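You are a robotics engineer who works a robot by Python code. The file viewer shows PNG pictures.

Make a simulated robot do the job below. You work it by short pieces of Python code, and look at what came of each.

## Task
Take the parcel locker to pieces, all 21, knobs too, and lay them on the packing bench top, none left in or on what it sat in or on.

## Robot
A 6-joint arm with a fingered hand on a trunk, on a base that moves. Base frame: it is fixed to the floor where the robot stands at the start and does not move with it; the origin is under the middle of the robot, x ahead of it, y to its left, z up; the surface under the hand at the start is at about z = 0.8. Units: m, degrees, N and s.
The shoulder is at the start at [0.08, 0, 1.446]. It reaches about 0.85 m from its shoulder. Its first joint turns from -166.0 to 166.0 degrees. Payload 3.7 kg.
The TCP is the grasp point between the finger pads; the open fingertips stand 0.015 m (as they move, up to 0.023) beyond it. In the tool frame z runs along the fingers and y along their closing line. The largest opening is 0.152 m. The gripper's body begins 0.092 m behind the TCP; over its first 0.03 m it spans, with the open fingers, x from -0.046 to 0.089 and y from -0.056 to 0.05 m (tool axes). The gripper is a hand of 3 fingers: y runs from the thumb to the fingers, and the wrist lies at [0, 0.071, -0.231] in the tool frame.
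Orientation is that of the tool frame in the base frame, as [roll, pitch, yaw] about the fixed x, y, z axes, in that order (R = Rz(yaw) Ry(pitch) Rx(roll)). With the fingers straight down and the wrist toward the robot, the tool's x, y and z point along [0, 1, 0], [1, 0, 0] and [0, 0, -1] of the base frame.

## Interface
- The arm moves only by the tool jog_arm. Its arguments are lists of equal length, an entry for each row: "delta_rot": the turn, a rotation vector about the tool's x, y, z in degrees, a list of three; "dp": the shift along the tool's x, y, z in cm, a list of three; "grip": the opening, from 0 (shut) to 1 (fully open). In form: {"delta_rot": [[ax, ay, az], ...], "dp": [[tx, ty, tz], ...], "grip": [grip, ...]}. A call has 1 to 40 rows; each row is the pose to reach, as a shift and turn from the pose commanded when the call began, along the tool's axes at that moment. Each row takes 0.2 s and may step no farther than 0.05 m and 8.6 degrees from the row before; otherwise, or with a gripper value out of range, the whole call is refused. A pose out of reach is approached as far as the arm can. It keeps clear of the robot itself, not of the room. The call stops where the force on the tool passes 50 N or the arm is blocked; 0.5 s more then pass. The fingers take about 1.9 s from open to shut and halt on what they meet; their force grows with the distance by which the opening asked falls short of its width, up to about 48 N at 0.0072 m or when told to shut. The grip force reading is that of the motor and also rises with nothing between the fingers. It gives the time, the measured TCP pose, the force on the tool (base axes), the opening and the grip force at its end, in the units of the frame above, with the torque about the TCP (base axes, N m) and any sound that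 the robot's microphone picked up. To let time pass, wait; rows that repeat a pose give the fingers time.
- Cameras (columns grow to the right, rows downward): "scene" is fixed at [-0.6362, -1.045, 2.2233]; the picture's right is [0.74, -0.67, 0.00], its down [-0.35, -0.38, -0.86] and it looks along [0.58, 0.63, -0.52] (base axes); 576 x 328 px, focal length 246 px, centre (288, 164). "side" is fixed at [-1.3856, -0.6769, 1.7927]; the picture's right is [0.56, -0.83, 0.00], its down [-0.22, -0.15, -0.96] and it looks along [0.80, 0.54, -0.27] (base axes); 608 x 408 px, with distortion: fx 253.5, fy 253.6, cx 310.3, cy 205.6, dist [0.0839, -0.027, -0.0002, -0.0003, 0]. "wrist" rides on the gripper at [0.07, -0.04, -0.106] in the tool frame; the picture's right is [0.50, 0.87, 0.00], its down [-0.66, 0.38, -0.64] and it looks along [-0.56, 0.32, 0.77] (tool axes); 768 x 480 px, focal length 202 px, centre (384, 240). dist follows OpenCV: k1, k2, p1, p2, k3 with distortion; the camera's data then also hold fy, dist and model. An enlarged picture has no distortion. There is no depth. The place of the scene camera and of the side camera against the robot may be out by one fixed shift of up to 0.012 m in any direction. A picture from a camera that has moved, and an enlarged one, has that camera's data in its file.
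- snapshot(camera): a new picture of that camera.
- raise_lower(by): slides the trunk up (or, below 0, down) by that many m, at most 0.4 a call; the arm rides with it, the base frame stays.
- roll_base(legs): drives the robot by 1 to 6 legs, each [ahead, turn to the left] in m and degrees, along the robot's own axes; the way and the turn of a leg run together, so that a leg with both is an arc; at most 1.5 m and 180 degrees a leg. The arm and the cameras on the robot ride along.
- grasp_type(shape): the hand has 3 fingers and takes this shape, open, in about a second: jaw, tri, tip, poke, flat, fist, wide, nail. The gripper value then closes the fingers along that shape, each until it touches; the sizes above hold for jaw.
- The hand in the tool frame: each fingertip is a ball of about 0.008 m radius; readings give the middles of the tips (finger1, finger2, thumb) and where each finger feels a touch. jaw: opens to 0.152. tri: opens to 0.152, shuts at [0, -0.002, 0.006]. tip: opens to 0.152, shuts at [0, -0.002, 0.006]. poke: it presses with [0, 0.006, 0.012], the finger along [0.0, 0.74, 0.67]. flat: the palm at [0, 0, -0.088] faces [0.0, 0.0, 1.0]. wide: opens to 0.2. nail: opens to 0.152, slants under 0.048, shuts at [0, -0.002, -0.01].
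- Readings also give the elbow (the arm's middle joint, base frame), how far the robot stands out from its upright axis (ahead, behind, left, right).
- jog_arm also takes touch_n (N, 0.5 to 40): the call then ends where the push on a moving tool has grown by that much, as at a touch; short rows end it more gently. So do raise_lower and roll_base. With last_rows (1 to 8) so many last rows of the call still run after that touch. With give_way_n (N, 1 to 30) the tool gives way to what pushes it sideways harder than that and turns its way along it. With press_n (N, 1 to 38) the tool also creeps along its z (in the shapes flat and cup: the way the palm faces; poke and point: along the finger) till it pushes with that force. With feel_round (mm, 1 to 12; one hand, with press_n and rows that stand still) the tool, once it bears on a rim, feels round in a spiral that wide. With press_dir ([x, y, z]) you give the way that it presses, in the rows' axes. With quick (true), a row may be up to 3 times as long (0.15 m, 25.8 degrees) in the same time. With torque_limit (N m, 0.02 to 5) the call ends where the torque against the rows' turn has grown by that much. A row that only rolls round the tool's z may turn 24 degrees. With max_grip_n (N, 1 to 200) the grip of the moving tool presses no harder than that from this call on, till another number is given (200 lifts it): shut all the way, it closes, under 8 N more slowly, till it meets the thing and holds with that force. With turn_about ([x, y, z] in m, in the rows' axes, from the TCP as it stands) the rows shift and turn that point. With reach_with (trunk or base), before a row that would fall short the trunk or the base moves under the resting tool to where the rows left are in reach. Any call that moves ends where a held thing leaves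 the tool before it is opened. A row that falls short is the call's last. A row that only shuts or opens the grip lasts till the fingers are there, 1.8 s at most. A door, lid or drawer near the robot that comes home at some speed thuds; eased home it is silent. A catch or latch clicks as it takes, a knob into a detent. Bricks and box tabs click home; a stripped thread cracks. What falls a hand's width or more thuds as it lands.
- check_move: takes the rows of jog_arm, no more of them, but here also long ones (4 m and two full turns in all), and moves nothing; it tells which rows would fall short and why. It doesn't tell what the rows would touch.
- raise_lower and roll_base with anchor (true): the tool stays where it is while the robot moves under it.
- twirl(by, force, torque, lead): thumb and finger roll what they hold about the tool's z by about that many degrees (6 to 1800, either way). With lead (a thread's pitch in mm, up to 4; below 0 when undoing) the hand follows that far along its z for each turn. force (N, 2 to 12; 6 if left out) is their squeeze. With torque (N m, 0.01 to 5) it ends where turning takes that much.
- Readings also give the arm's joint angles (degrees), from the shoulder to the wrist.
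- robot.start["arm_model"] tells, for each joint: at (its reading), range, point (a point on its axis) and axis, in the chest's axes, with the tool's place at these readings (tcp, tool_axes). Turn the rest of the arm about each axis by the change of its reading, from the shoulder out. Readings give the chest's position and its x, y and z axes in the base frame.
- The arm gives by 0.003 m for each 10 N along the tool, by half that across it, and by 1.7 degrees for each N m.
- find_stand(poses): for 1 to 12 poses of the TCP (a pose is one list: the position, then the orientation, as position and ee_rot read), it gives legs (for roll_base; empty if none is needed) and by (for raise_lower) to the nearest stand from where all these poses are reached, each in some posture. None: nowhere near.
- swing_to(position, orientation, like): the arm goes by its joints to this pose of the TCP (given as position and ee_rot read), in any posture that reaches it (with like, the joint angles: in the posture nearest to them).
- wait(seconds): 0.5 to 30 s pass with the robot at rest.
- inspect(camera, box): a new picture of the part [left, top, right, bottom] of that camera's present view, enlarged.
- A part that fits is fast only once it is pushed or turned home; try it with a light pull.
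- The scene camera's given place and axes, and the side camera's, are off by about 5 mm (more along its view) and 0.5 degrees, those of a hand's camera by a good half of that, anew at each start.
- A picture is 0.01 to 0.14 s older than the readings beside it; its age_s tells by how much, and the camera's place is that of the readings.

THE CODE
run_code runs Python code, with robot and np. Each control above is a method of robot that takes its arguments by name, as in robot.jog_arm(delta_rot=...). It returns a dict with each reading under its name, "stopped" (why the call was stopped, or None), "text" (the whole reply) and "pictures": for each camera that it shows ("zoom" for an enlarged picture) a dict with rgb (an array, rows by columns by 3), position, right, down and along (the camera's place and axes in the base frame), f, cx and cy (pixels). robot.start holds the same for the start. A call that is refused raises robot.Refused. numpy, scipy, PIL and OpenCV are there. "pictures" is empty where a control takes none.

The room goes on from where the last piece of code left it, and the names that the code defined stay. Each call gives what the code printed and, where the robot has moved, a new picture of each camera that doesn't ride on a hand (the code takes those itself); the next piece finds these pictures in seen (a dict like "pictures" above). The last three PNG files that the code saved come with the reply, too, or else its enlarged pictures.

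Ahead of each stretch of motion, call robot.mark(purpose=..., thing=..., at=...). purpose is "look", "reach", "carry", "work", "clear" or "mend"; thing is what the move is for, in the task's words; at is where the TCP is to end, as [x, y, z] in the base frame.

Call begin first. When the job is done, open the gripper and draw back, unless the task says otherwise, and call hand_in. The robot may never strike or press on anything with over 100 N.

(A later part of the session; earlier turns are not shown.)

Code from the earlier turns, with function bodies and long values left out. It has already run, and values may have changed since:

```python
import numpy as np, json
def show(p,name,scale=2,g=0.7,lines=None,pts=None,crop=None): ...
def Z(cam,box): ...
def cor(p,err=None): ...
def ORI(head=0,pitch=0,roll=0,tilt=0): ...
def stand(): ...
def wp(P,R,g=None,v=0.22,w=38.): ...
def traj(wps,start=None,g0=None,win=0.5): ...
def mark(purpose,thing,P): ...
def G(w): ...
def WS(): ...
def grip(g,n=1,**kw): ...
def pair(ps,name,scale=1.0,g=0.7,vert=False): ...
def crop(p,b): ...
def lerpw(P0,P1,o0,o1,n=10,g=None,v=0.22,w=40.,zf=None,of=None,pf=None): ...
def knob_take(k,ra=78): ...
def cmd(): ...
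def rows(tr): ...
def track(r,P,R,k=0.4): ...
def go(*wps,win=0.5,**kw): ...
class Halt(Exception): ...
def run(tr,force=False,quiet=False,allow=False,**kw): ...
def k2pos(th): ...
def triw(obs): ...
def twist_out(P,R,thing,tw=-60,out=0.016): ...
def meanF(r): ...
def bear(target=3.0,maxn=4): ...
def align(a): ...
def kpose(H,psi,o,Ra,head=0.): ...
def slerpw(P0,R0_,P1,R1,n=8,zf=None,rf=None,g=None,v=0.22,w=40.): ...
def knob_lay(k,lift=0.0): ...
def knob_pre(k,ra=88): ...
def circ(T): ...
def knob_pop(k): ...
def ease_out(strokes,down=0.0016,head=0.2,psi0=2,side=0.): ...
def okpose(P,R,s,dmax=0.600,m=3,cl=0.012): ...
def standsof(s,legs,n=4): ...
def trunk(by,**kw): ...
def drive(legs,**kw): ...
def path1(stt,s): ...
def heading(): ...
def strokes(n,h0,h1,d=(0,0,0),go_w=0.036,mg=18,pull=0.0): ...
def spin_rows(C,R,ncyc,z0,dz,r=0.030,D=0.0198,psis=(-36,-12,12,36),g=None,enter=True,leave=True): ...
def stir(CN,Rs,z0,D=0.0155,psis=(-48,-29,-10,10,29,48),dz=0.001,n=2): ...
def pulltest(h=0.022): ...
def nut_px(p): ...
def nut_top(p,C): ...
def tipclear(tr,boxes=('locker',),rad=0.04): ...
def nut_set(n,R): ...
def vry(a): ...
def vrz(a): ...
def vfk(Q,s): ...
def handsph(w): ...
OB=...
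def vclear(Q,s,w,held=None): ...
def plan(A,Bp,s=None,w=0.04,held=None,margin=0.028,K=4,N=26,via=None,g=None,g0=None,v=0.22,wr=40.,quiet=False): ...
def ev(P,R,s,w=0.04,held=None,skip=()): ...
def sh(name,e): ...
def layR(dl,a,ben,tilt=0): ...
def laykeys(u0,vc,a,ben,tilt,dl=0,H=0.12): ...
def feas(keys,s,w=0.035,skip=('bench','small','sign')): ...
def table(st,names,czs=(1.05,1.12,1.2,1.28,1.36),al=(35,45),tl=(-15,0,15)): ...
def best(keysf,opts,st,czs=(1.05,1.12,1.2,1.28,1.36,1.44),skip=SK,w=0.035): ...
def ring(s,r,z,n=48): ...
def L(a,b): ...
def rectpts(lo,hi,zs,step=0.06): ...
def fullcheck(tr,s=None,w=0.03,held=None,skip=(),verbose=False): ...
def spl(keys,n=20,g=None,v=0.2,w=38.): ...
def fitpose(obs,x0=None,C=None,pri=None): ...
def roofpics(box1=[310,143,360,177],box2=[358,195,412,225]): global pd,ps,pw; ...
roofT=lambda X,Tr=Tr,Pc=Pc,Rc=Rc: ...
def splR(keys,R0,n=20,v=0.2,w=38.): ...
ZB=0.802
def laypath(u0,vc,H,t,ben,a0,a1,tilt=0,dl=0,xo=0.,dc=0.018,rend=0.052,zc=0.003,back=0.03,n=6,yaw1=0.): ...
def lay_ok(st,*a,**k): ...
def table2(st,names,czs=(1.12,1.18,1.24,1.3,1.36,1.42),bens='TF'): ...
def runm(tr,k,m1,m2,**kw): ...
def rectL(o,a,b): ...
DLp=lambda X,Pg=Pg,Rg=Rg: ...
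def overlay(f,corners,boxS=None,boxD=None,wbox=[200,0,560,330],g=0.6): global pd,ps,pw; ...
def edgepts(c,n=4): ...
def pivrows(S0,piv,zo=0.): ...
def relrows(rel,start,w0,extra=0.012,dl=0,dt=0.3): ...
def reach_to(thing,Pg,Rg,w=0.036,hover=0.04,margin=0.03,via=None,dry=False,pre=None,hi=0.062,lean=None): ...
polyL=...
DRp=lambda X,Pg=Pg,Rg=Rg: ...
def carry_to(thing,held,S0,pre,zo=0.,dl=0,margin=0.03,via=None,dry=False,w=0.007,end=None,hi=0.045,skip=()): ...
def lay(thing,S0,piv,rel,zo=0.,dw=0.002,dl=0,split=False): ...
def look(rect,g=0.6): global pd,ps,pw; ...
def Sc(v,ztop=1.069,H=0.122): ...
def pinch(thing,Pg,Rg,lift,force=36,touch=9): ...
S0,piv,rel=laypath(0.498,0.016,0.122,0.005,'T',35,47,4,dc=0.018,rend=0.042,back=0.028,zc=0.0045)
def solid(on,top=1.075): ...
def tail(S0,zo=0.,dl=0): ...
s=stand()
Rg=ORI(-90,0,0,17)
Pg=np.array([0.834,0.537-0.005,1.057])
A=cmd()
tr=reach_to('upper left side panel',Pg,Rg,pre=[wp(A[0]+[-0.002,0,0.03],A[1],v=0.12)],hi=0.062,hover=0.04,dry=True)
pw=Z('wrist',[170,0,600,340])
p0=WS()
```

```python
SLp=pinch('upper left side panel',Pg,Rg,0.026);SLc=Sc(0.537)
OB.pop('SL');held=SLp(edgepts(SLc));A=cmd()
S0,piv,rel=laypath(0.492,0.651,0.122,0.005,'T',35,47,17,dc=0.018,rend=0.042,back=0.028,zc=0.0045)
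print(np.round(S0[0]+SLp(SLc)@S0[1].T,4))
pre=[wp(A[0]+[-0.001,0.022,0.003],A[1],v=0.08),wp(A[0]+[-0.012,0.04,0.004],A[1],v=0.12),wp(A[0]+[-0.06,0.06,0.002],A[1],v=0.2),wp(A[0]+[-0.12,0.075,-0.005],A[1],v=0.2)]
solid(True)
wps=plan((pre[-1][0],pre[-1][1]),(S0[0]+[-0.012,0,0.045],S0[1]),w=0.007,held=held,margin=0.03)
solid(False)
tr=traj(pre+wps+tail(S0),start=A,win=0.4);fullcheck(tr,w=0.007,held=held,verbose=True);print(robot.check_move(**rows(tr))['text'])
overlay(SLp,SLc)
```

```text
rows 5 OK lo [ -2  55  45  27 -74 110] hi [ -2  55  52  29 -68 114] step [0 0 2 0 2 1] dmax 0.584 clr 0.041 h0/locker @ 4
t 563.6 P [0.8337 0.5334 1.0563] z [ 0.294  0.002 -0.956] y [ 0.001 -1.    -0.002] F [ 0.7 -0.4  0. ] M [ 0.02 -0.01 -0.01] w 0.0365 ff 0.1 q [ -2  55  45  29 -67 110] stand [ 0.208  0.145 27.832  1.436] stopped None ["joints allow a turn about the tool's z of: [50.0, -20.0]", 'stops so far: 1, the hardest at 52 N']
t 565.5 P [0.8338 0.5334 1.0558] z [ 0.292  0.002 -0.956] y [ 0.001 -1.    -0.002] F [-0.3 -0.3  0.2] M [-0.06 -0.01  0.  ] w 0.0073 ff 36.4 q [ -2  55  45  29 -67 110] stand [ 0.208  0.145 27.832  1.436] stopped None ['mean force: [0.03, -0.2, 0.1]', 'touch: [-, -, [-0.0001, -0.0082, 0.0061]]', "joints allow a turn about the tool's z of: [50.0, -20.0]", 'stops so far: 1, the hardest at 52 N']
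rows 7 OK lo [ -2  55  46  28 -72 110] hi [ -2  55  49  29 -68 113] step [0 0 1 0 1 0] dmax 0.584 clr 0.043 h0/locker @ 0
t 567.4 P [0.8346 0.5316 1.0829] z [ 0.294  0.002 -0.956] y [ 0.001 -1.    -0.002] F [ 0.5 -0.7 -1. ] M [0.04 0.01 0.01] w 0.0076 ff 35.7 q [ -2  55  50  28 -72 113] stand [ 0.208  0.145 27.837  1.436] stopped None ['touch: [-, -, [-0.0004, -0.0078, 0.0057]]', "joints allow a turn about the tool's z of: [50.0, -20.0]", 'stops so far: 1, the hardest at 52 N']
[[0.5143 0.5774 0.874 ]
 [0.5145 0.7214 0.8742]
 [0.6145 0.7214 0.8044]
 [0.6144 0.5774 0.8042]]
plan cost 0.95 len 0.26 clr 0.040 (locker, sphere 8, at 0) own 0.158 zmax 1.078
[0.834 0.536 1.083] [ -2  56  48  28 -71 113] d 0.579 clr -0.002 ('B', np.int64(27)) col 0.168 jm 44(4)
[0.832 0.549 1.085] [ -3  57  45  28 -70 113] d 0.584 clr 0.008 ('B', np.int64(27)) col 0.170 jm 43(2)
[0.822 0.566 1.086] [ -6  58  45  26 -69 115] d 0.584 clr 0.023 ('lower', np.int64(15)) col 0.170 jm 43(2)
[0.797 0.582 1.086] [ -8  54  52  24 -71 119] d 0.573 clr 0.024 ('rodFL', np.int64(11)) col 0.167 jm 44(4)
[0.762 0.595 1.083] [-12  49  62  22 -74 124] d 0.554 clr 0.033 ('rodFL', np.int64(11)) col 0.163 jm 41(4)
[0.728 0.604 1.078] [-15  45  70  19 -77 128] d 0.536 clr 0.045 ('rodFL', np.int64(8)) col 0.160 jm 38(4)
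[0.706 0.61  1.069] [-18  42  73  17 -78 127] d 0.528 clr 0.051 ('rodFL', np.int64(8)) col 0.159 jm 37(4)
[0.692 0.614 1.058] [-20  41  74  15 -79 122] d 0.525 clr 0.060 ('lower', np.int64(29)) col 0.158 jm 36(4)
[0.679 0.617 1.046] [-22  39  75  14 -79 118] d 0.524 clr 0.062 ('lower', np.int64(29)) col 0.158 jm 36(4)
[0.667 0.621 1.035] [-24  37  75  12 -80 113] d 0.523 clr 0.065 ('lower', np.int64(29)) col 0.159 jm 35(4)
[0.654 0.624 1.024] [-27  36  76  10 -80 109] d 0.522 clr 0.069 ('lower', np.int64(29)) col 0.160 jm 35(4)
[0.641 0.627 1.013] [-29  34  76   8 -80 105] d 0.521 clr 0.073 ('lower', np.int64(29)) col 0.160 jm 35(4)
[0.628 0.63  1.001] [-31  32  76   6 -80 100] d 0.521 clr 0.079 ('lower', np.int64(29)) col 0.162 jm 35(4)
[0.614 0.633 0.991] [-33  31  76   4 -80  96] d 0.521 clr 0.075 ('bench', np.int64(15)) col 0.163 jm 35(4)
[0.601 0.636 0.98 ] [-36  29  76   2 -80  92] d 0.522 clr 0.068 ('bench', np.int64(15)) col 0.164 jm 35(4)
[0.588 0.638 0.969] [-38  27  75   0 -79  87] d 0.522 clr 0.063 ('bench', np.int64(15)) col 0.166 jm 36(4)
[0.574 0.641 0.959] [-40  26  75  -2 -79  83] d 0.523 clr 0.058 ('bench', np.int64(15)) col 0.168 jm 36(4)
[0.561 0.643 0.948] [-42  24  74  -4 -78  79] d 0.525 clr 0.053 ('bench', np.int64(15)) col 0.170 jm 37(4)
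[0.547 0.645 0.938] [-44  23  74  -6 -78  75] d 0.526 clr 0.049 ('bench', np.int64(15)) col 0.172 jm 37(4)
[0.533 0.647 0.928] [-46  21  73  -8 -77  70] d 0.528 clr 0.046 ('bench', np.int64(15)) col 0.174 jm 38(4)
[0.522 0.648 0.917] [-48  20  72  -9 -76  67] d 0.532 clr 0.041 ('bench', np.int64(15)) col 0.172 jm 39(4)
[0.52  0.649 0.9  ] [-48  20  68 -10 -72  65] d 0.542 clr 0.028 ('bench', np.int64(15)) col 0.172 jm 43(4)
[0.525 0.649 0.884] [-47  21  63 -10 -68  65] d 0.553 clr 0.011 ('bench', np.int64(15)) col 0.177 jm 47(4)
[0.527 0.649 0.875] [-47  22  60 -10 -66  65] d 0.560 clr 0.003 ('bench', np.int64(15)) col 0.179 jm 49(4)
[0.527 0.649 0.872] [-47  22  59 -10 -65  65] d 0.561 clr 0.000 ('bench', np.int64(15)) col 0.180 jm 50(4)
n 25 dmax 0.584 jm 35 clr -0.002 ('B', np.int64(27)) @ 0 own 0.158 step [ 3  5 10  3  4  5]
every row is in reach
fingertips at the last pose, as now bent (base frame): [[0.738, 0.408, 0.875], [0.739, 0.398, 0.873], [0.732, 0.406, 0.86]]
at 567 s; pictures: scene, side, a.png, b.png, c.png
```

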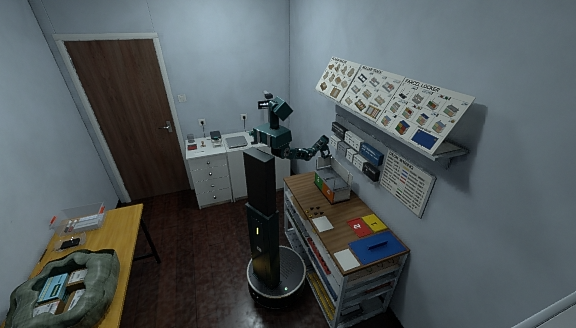

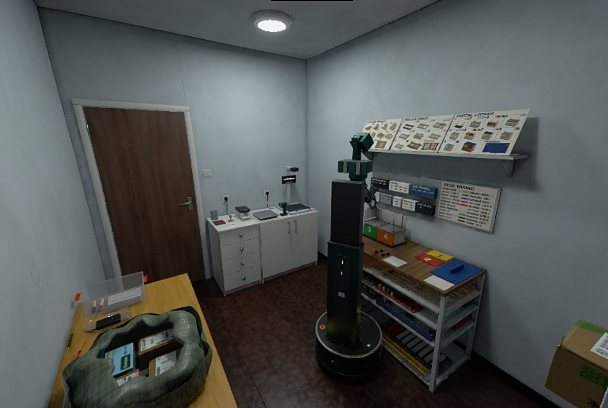

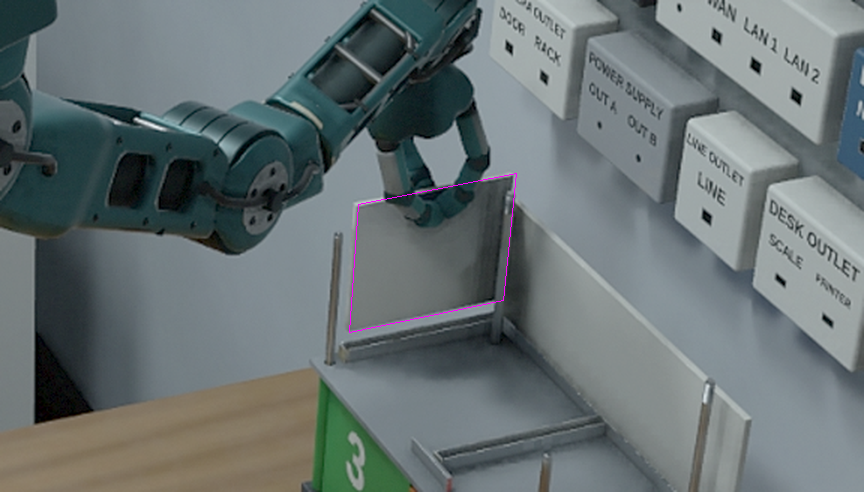

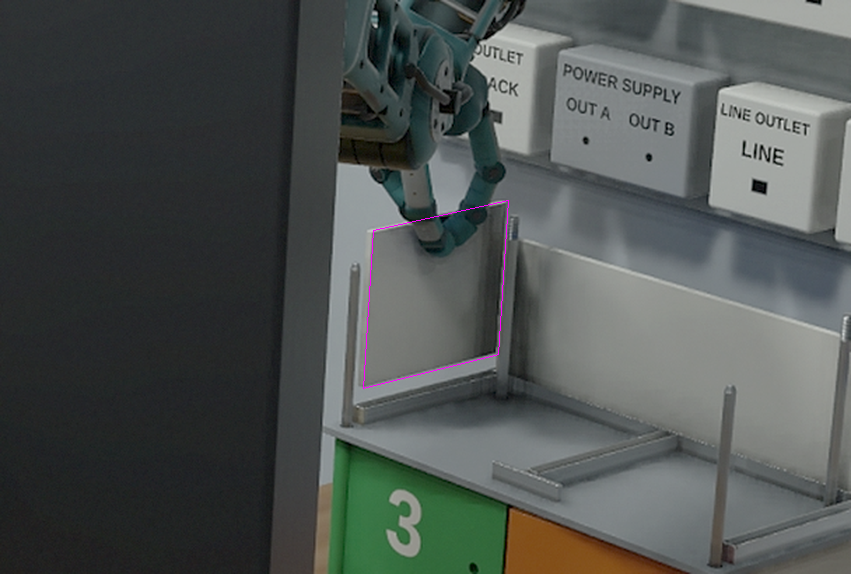

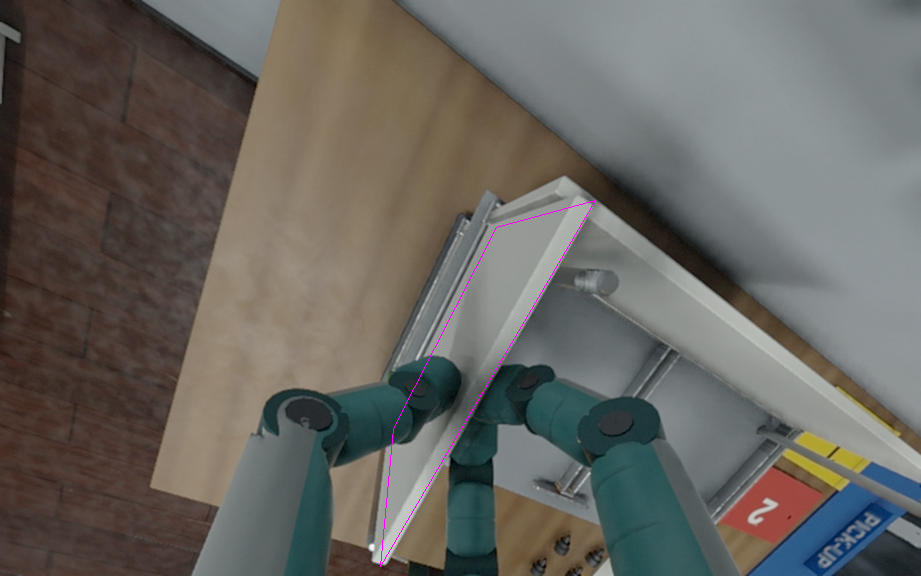

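```python
pre[0]=wp(A[0]+[-0.003,0.022,0.003],A[1],v=0.08)
tr=traj(pre+wps+tail(S0),start=A,win=0.4)
mark('carry','upper left side panel',piv[-1][0]);run(tr)
overlay(SLp,SLc)
```

```text
rows 25 OK lo [-48  20  45 -10 -80  65] hi [ -2  58  76  28 -65 128] step [ 3  5 10  3  4  5] dmax 0.584 clr 0.068 h0/locker @ 0
t 572.7 P [0.5267 0.651  0.8741] z [ 0.785  0.289 -0.548] y [ 0.574 -0.005  0.819] F [ 0.  -0.1 -1.9] M [-0.02  0.01  0.02] w 0.0076 ff 35.7 q [-47  23  58 -10 -65  66] stand [ 0.207  0.145 27.832  1.436] stopped None ['touch: [-, -, [0.0003, -0.0083, 0.0057]]', "joints allow a turn about the tool's z of: [70.0, -50.0]", 'stops so far: 1, the hardest at 52 N']
at 573 s; pictures: scene, side, a.png, b.png, c.png
```

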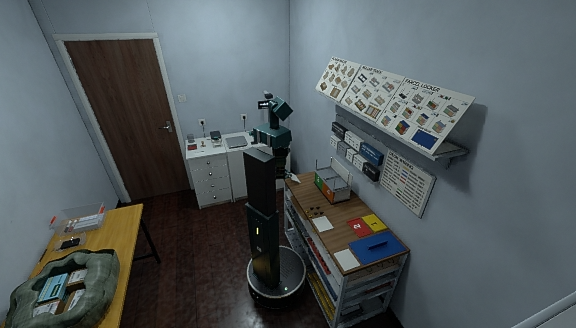

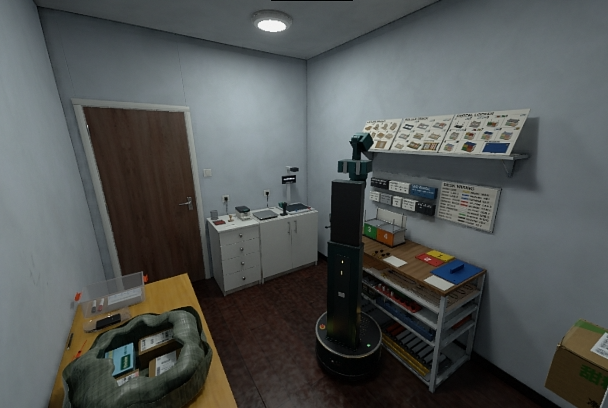

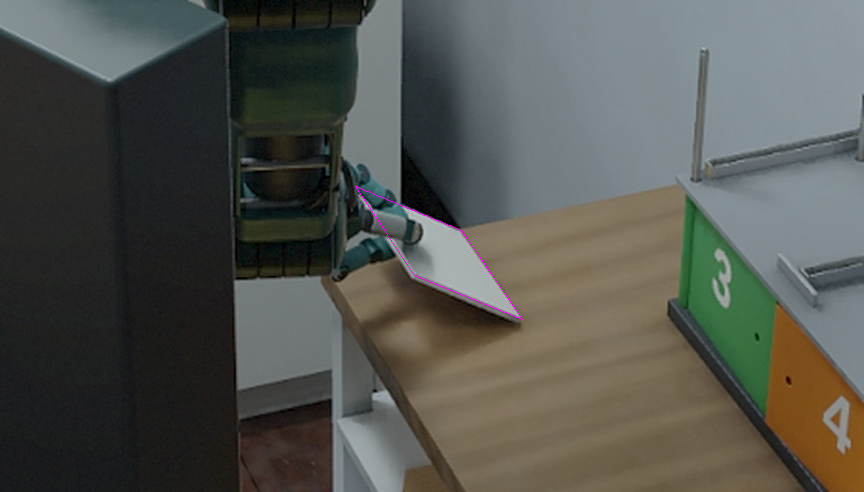

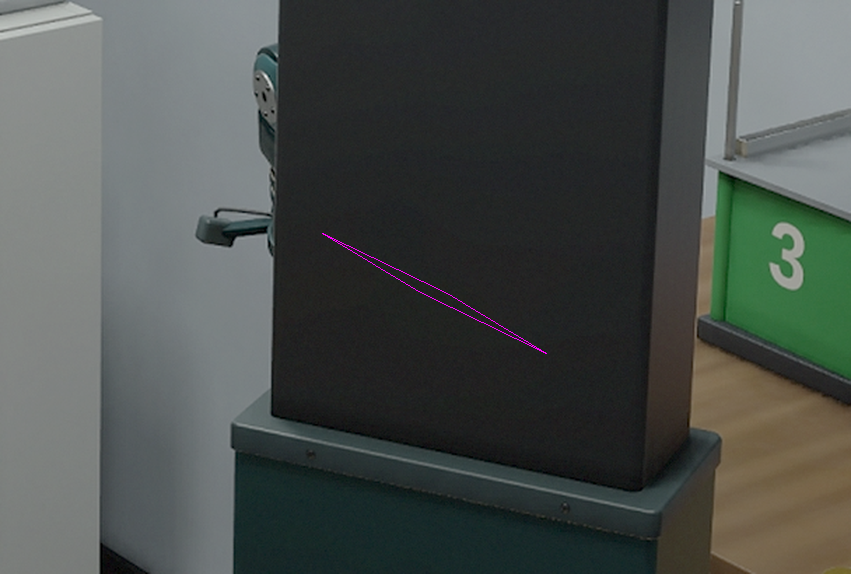

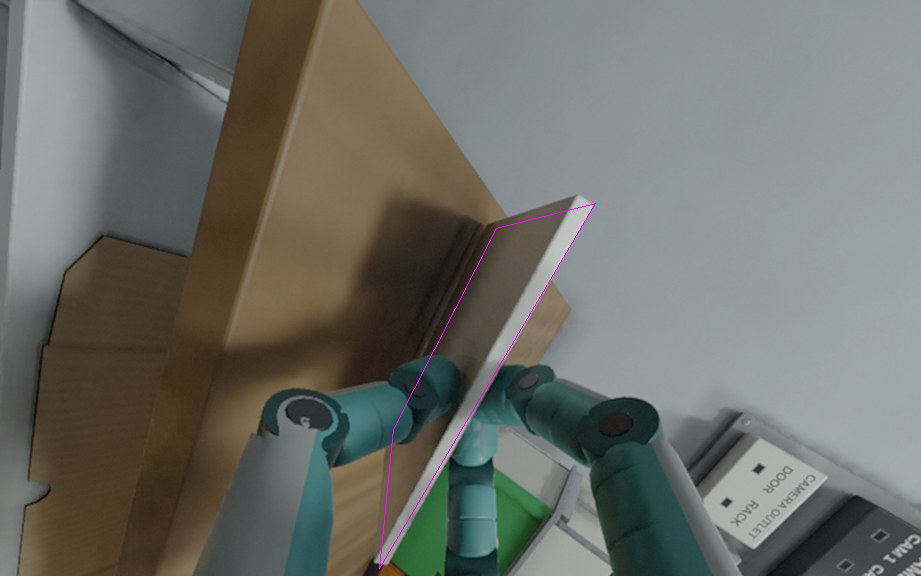

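```python
r=lay('upper left side panel',S0,piv,rel,dw=0.)
look((0.492,0.614,0.579,0.723))
OB['s3']=([0.492,0.579,0.8],[0.614,0.723,0.808])
s=stand()
for pt,tl in ((-15,0),(-15,-8),(-18,0)):
    R_=ORI(180,pt,0,tl);P_=np.array([0.9055,0.3685,1.056])
    sh('pick %d %d'%(pt,tl),ev(P_,R_,s,0.03,skip=['B']));sh('  up',ev(P_+[-0.004,0,0.05],R_,s,0.03,skip=['B']));sh('  out',ev(P_+[-0.035,0,0.157],R_,s,0.007,skip=['B']))
    for a0,a1 in ((45,47),(38,47)):
        S0_,piv_,rel_=laypath(0.611,0.3865,0.122,0.005,'F',a0,a1,tl,dc=0.0185,rend=0.042,back=0.028,zc=0.0045,ex=0.006)
        fullcheck([S0_]+piv_+rel_,s,w=0.02,skip=['bench'])
```

```text
rows 9 OK lo [-47  23  50  -9 -64  59] hi [-43  25  58   2 -63  65] step [1 1 2 1 1 1] dmax 0.577 clr 0.066 h0/bench @ 8
t 575.0 P [0.515  0.6485 0.8349] z [ 0.659  0.294 -0.692] y [0.724 0.002 0.69 ] F [-0.1 -0.4  0.9] M [-0.1  -0.14 -0.02] w 0.0256 ff 32.6 q [-43  25  50   2 -63  59] stand [ 0.208  0.145 27.832  1.436] stopped None ['touch: [-, [-0.0168, 0.0034, 0.0142], [0.0007, -0.0168, -0.003]]', "joints allow a turn about the tool's z of: [70.0, -40.0]", 'stops so far: 1, the hardest at 52 N']
: [[0.0119, 0.0077, 0.0044], [-0.0173, 0.01, 0.0047], [-0.0001, -0.0199, 0.0055]]
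touch: [-, [-0.0168, 0.0034, 0.0142], [0.0007, -0.0168, -0.003]]

rows 9 OK lo [-45  23  50   2 -68  58] hi [-43  25  57   3 -63  61] step [0 0 1 0 1 0] dmax 0.576 clr 0.066 h0/bench @ 0
t 577.2 P [0.5026 0.6491 0.8507] z [ 0.65   0.291 -0.702] y [0.733 0.001 0.68 ] F [ 0.6 -0.3  0.2] M [ 0.   -0.01 -0.02] w 0.0678 ff 0.0 q [-45  23  57   2 -68  60] stand [ 0.207  0.145 27.832  1.436] stopped None ["joints allow a turn about the tool's z of: [70.0, -60.0]", 'stops so far: 1, the hardest at 52 N']
pick -15 0 [   7   47   59  -21  -54 -155] d 0.561 clr 0.015 ('boxes', np.int64(13)) col 0.339 jm 17(5)
  up [   7   48   67  -19  -63 -159] d 0.544 clr 0.019 ('boxes', np.int64(13)) col 0.345 jm 13(5)
  out [   6   53   83  -18  -83 -165] d 0.501 clr 0.053 ('boxes', np.int64(13)) col 0.360 jm 7(5)
n 13 dmax 0.547 jm 56 clr 0.046 ('lower', np.int64(12)) @ 0 own 0.080 step [1 1 3 1 1 2]
n 13 dmax 0.547 jm 56 clr 0.056 ('lower', np.int64(12)) @ 0 own 0.080 step [1 1 1 2 1 1]
pick -15 -8 [  11   44   63  -10  -52 -159] d 0.553 clr 0.015 ('boxes', np.int64(13)) col 0.329 jm 13(5)
  up [  11   46   70   -9  -62 -161] d 0.535 clr 0.019 ('boxes', np.int64(13)) col 0.335 jm 11(5)
  out [   9   51   86   -9  -82 -163] d 0.491 clr 0.053 ('boxes', np.int64(13)) col 0.353 jm 9(5)
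n 13 dmax 0.537 jm 57 clr 0.045 ('lower', np.int64(12)) @ 0 own 0.055 step [1 1 3 1 1 3]
n 13 dmax 0.537 jm 48 clr 0.056 ('lower', np.int64(12)) @ 0 own 0.055 step [1 1 1 2 1 1]
pick -18 0 [   7   44   62  -23  -52 -154] d 0.554 clr 0.018 ('boxes', np.int64(13)) col 0.330 jm 18(5)
  up [   7   46   70  -20  -61 -158] d 0.536 clr 0.022 ('boxes', np.int64(13)) col 0.337 jm 14(5)
  out [   5   50   86  -19  -81 -165] d 0.492 clr 0.056 ('boxes', np.int64(13)) col 0.354 jm 7(5)
n 13 dmax 0.547 jm 56 clr 0.046 ('lower', np.int64(12)) @ 0 own 0.080 step [1 1 3 1 1 2]
n 13 dmax 0.547 jm 56 clr 0.056 ('lower', np.int64(12)) @ 0 own 0.080 step [1 1 1 2 1 1]
at 577 s; pictures: scene, side, a.png, b.png, c.png
```

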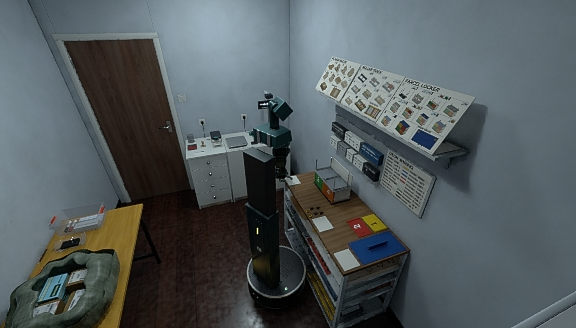

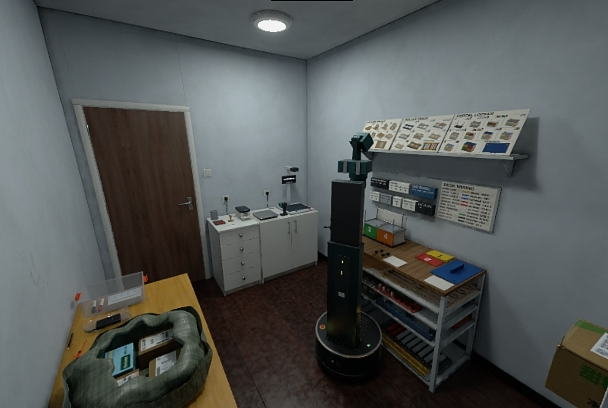

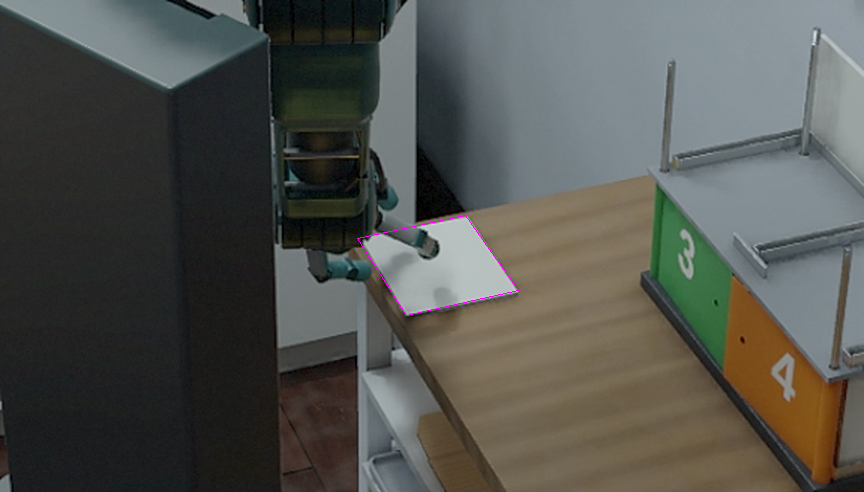

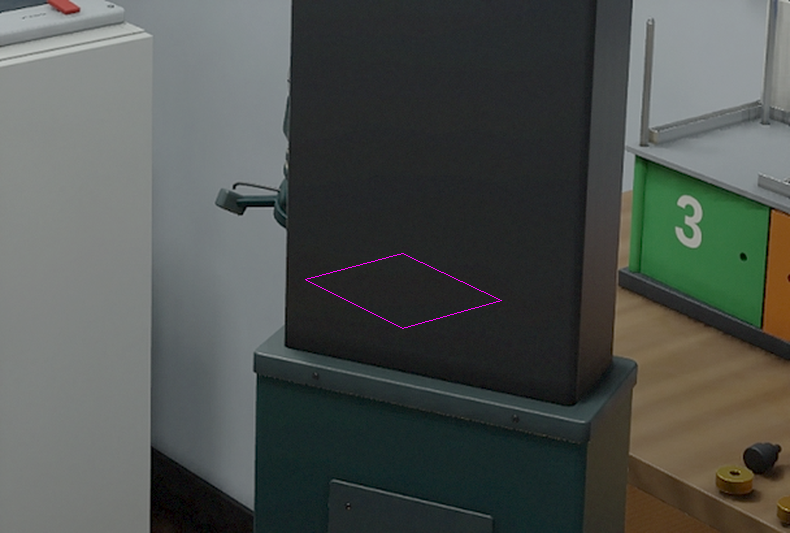

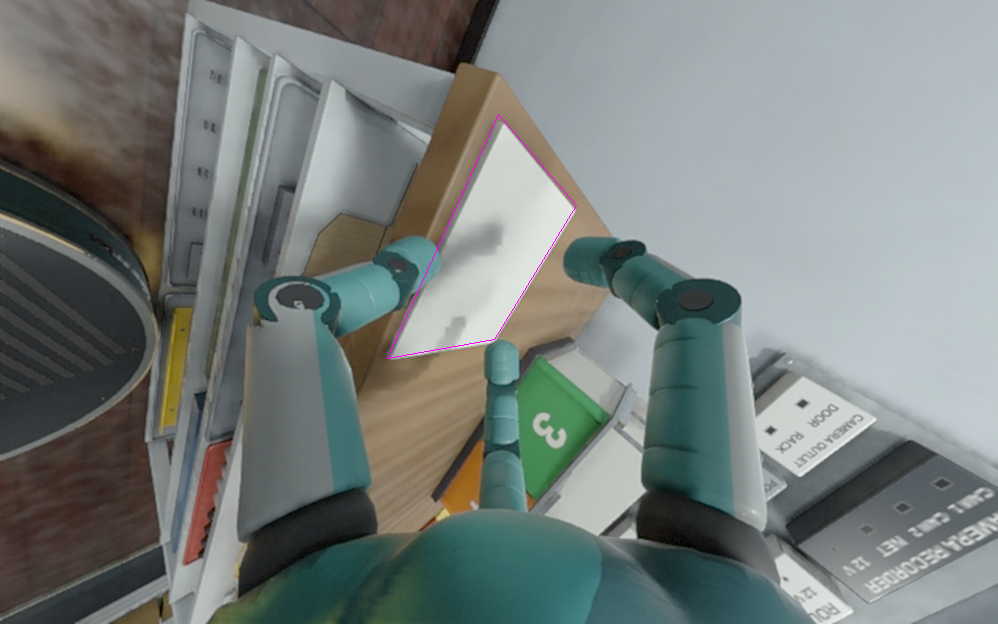

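```python
Rg=ORI(180,-16,0,0);Pg=np.array([0.9055,0.3685,1.056]);A=cmd()
pre=[wp(A[0]+[-0.002,0,0.03],A[1],v=0.12)]
B1=(Pg+[-0.03,0,0.062],Rg)
solid(True)
wps=plan((pre[0][0],pre[0][1]),B1,w=0.04,g=G(0.03),margin=0.035)
solid(False)
tr=traj(pre+wps+[wp(Pg+[-0.006,0,0.04],Rg,v=0.08)],start=A)
fullcheck(tr[2:],w=0.035);print(robot.check_move(**rows(tr))['text'])
mark('reach','upper back panel',Pg);run(tr)
def Bc(u,ztop=1.069,H=0.122): return [(u,0.197,ztop),(u,0.540,ztop),(u,0.540,ztop-H),(u,0.197,ztop-H)]
pw=Z('wrist',[170,0,600,340]);show(cor(pw),'a.png',1.6,lines=polyL(Bc(0.912))+[L([0.971,0.25,1.105],[0.971,0.7,1.105])])
pz=Z('scene',[315,135,375,185]);show(cor(pz),'b.png',1.8,lines=polyL(Bc(0.912))+[L([0.971,0.0,1.105],[0.971,0.7,1.105])])
```

```text
plan cost 4.71 len 0.57 clr 0.025 (locker, sphere 6, at 25) own 0.180 zmax 1.139
n 28 dmax 0.542 jm 4 clr 0.017 ('B', np.int64(6)) @ 27 own 0.180 step [ 3  2  5  3  5 11]
every row is in reach
fingertips at the last pose, as now bent (base frame): [[0.942, -0.024, 1.083], [0.969, 0.043, 1.083], [1.012, -0.013, 1.1]]
rows 30 OK lo [ -45   18   59  -38 -111 -159] hi [  7  46 108   2 -61  61] step [ 3  2  5  3  5 11] dmax 0.560 clr 0.046 h0/boxes @ 29
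t 583.4 P [0.9013 0.3695 1.095 ] z [ 0.272 -0.002 -0.962] y [-0.962  0.002 -0.272] F [-0.3 -0.3  0.6] M [0. 0. 0.] w 0.0303 ff 0.1 q [   7   47   66  -20  -61 -158] stand [ 0.208  0.145 27.832  1.436] stopped None ["joints allow a turn about the tool's z of: [70.0, -10.0]", 'stops so far: 1, the hardest at 52 N']
at 583 s; pictures: scene, side, a.png, b.png
```

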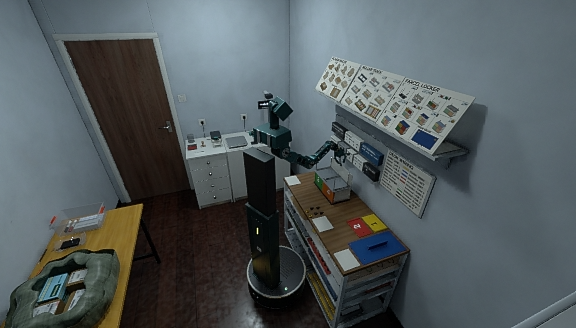

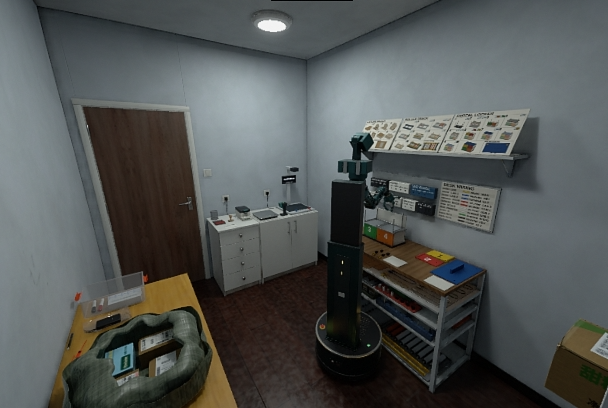

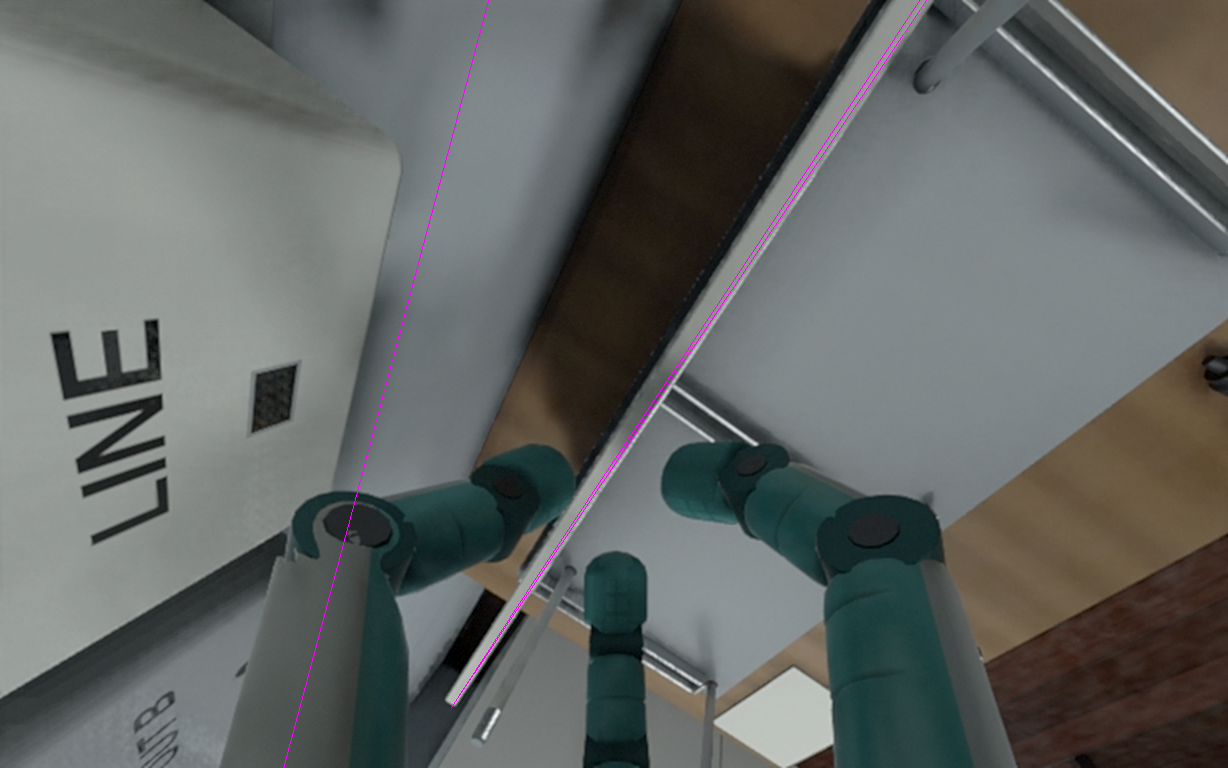

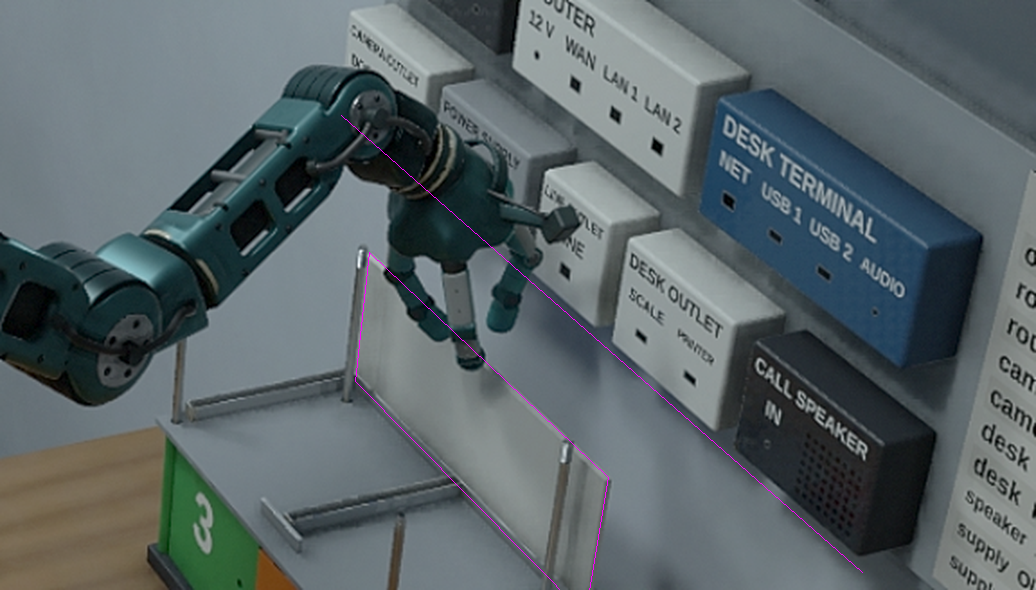

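```python
Pg=np.array([0.9075,0.3685,1.056])
BUp=pinch('upper back panel',Pg,Rg,0.026,force=36,touch=10);BUc=Bc(0.914)
overlay(BUp,BUc,boxS=[310,140,370,190],boxD=[365,195,425,240])
```

```text
rows 5 OK lo [   7   46   59  -21  -60 -158] hi [   7   46   66  -20  -53 -155] step [0 0 2 0 2 1] dmax 0.560 clr 0.038 h0/boxes @ 4
t 584.9 P [0.9071 0.3702 1.0546] z [ 0.272 -0.002 -0.962] y [-0.962  0.002 -0.272] F [-0.3 -0.5 -0.5] M [-0.01 -0.    0.02] w 0.0303 ff 0.0 q [   7   46   59  -22  -53 -154] stand [ 0.208  0.145 27.832  1.436] stopped None ["joints allow a turn about the tool's z of: [50.0, -10.0]", 'stops so far: 1, the hardest at 52 N']
t 586.6 P [0.9055 0.3699 1.0544] z [ 0.272 -0.002 -0.962] y [-0.962  0.    -0.272] F [-3.6  0.8  0.4] M [0.01 0.26 0.02] w 0.0061 ff 36.2 q [   7   46   59  -22  -53 -155] stand [ 0.207  0.145 27.837  1.436] stopped None ['mean force: [-0.18, 0.08, 0.35]', 'touch: [-, -, [-0.0006, -0.0108, 0.0052]]', "joints allow a turn about the tool's z of: [50.0, -10.0]", 'stops so far: 1, the hardest at 52 N']
rows 7 OK lo [   7   46   59  -22  -57 -157] hi [   7   47   62  -20  -53 -155] step [0 0 1 0 1 0] dmax 0.561 clr 0.038 h0/boxes @ 0
t 588.4 P [0.9072 0.3677 1.0818] z [ 0.272 -0.002 -0.962] y [-0.962  0.    -0.272] F [-1.2 -1.  -2.9] M [-0.01  0.06 -0.02] w 0.007 ff 35.7 q [   7   47   63  -20  -57 -157] stand [ 0.207  0.144 27.832  1.437] stopped None ['touch: [-, -, [0.0005, -0.0087, 0.0054]]', "joints allow a turn about the tool's z of: [60.0, -10.0]", 'stops so far: 1, the hardest at 52 N']
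at 588 s; pictures: scene, side, a.png, b.png, c.png
```

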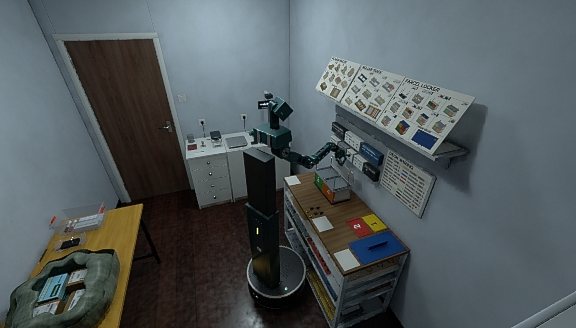

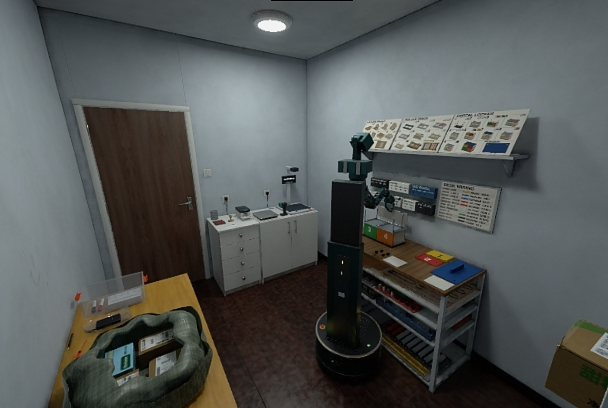

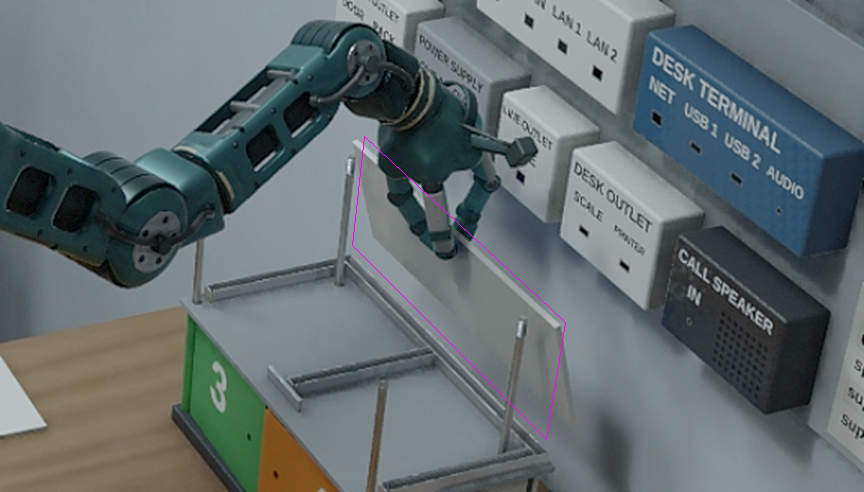

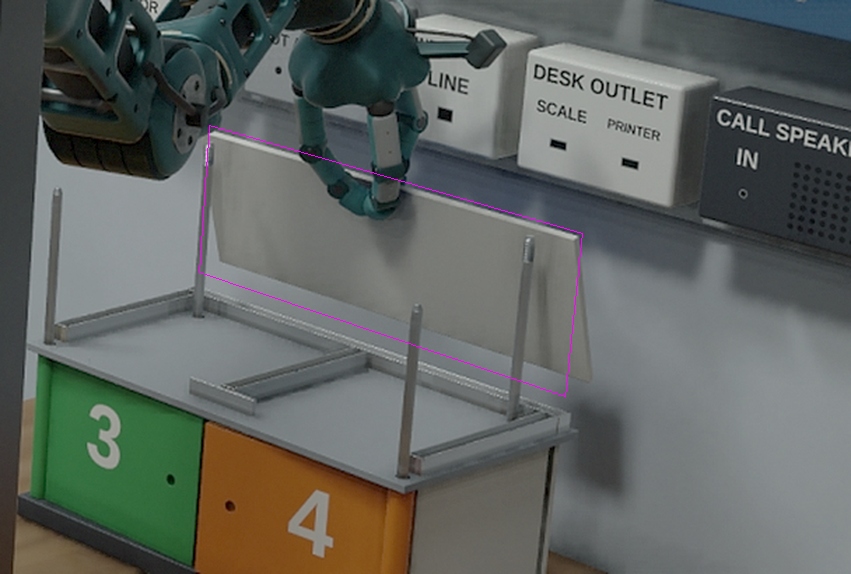

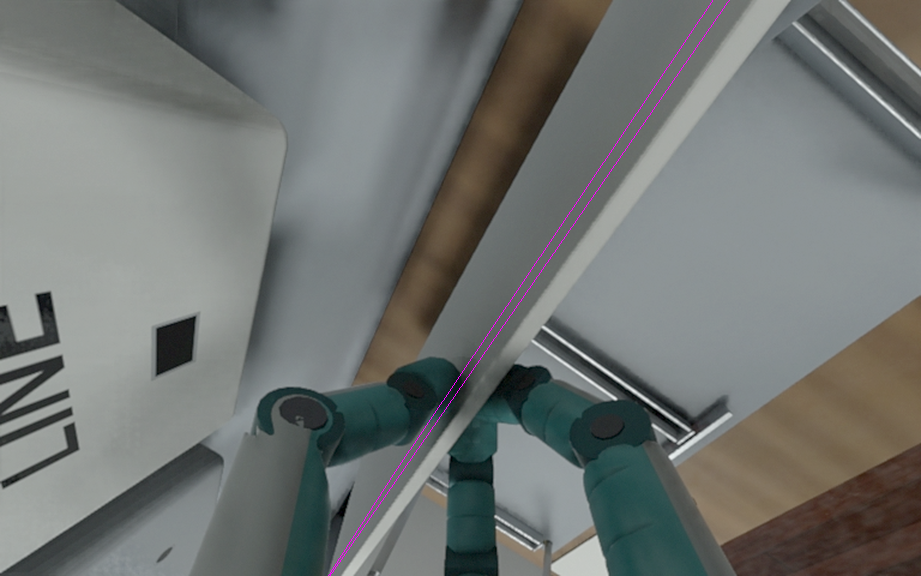

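```python
OB.pop('B')
Bt=np.array([(-0.1715,-0.0052,-0.0125),(0.1715,-0.0052,-0.0125),(0.1715,-0.0052,0.1095),(-0.1715,-0.0052,0.1095)]);ident=lambda X:np.array(X,float)
overlay(ident,Bt,boxS=[310,140,370,190],boxD=[365,195,425,240])
held=edgepts(Bt,6);A=cmd();zt=A[1][:,2]
S0,piv,rel=laypath(0.611,0.3865,0.122,0.005,'F',45,48,0,dc=0.0185,rend=0.042,back=0.028,zc=0.0045,ex=0.006)
print(np.round(S0[0]+Bt@S0[1].T,4))
pre=[wp(A[0]+[-0.002,0,0.02],A[1],v=0.08),wp(A[0]+[-0.012,0,0.07],A[1],v=0.15),wp(A[0]+[-0.032,0,0.135],A[1],v=0.18)]
OB['rodsR']=([0.888,0.21,0.8],[0.897,0.525,1.093]);solid(True)
B1=(S0[0]+[-0.04,0,0.05],S0[1])
wps=plan((pre[-1][0],pre[-1][1]),B1,w=0.007,held=held,margin=0.028,via=(np.array([0.66,0.39,1.19]),ORI(180,-30)))
solid(False);OB.pop('rodsR')
tr=traj(pre+wps+[wp(S0[0]+[-0.012,0,0.014],S0[1],v=0.1),wp(S0[0]+[0,0,0.001],S0[1],v=0.04)],start=A,win=0.4);fullcheck(tr,w=0.007,held=held,verbose=True);print(robot.check_move(**rows(tr))['text'])
```

```text
[[0.6501 0.558  0.8916]
 [0.6501 0.215  0.8916]
 [0.7363 0.215  0.8053]
 [0.7363 0.558  0.8053]]
plan cost 2.45 len 0.51 clr 0.020 (rodsR, sphere 38, at 0) own 0.054 zmax 1.234
[0.907 0.368 1.085] [   7   47   63  -20  -58 -157] d 0.553 clr 0.018 ('boxes', np.int64(13)) col 0.196 jm 15(5)
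[0.905 0.368 1.098] [   7   48   65  -20  -60 -158] d 0.548 clr 0.020 ('boxes', np.int64(13)) col 0.194 jm 14(5)
[0.901 0.368 1.121] [   7   48   69  -19  -64 -159] d 0.539 clr 0.021 ('rodL', np.int64(19)) col 0.190 jm 13(5)
[0.895 0.368 1.15 ] [   7   49   73  -19  -70 -161] d 0.528 clr 0.023 ('rodL', np.int64(18)) col 0.184 jm 11(5)
[0.886 0.368 1.181] [   6   51   78  -18  -75 -163] d 0.516 clr 0.022 ('rodL', np.int64(16)) col 0.178 jm 9(5)
[0.87 0.37 1.21] [   5   51   84  -19  -81 -164] d 0.498 clr 0.021 ('rodR', np.int64(33)) col 0.171 jm 8(5)
[0.842 0.374 1.226] [   3   49   93  -23  -87 -164] d 0.468 clr 0.033 ('rodR', np.int64(33)) col 0.165 jm 8(5)
[0.805 0.381 1.232] [  -1   44  104  -27  -91 -164] d 0.432 clr 0.050 ('rodL', np.int64(38)) col 0.160 jm 8(5)
[0.767 0.388 1.233] [  -5   40  113  -32  -94 -164] d 0.396 clr 0.075 ('rodL', np.int64(38)) col 0.156 jm 8(5)
[0.731 0.394 1.228] [  -9   35  121  -36  -96 -164] d 0.365 clr 0.055 ('rodFR', np.int64(33)) col 0.153 jm 8(5)
[0.696 0.399 1.216] [ -14   30  127  -40  -96 -162] d 0.338 clr 0.042 ('rodFR', np.int64(33)) col 0.153 jm 10(5)
[0.664 0.404 1.196] [ -18   24  132  -44  -95 -159] d 0.319 clr 0.035 ('rodFL', np.int64(38)) col 0.154 jm 13(5)
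[0.639 0.408 1.166] [ -23   18  133  -48  -92 -153] d 0.313 clr 0.037 ('rodFL', np.int64(38)) col 0.157 jm 14(2)
[0.623 0.409 1.131] [ -27   11  131  -53  -87 -145] d 0.322 clr 0.048 ('rodFL', np.int64(38)) col 0.157 jm 16(2)
[0.616 0.409 1.094] [ -29    5  127  -58  -82 -136] d 0.340 clr 0.051 ('rodFL', np.int64(38)) col 0.126 jm 20(2)
[0.613 0.405 1.057] [ -31    0  121  -64  -76 -126] d 0.364 clr 0.035 ('lower', np.int64(38)) col 0.100 jm 26(2)
[0.612 0.4   1.018] [ -32   -4  114  -71  -70 -115] d 0.393 clr 0.029 ('lower', np.int64(38)) col 0.078 jm 33(2)
[0.613 0.394 0.978] [ -32   -7  106  -78  -65 -103] d 0.424 clr 0.028 ('lower', np.int64(38)) col 0.063 jm 41(2)
[0.616 0.389 0.942] [-31  -8  98 -84 -60 -93] d 0.453 clr 0.026 ('lower', np.int64(38)) col 0.057 jm 49(2)
[0.624 0.387 0.918] [-29  -8  92 -88 -57 -86] d 0.474 clr 0.019 ('lower', np.int64(38)) col 0.060 jm 55(2)
[0.636 0.386 0.903] [-27  -6  86 -91 -55 -82] d 0.490 clr 0.007 ('lower', np.int64(33)) col 0.069 jm 60(1)
[0.644 0.386 0.892] [-25  -5  82 -93 -53 -79] d 0.502 clr -0.001 ('lower', np.int64(33)) col 0.077 jm 61(1)
[0.65  0.386 0.886] [-24  -4  80 -94 -52 -77] d 0.510 clr -0.007 ('lower', np.int64(33)) col 0.083 jm 62(1)
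[0.654 0.386 0.882] [-24  -3  78 -95 -52 -75] d 0.514 clr -0.011 ('lower', np.int64(34)) col 0.086 jm 63(1)
[0.655 0.386 0.88 ] [-23  -3  78 -96 -51 -75] d 0.516 clr -0.010 ('lower', np.int64(33)) col 0.088 jm 63(1)
n 25 dmax 0.553 jm 8 clr -0.011 ('lower', np.int64(34)) @ 23 own 0.057 step [ 5  7 11  7  6 12]
every row is in reach
fingertips at the last pose, as now bent (base frame): [[0.752, 0.105, 0.874], [0.757, 0.114, 0.873], [0.765, 0.106, 0.885]]
at 588 s; pictures: scene, side, a.png, b.png, c.png
```

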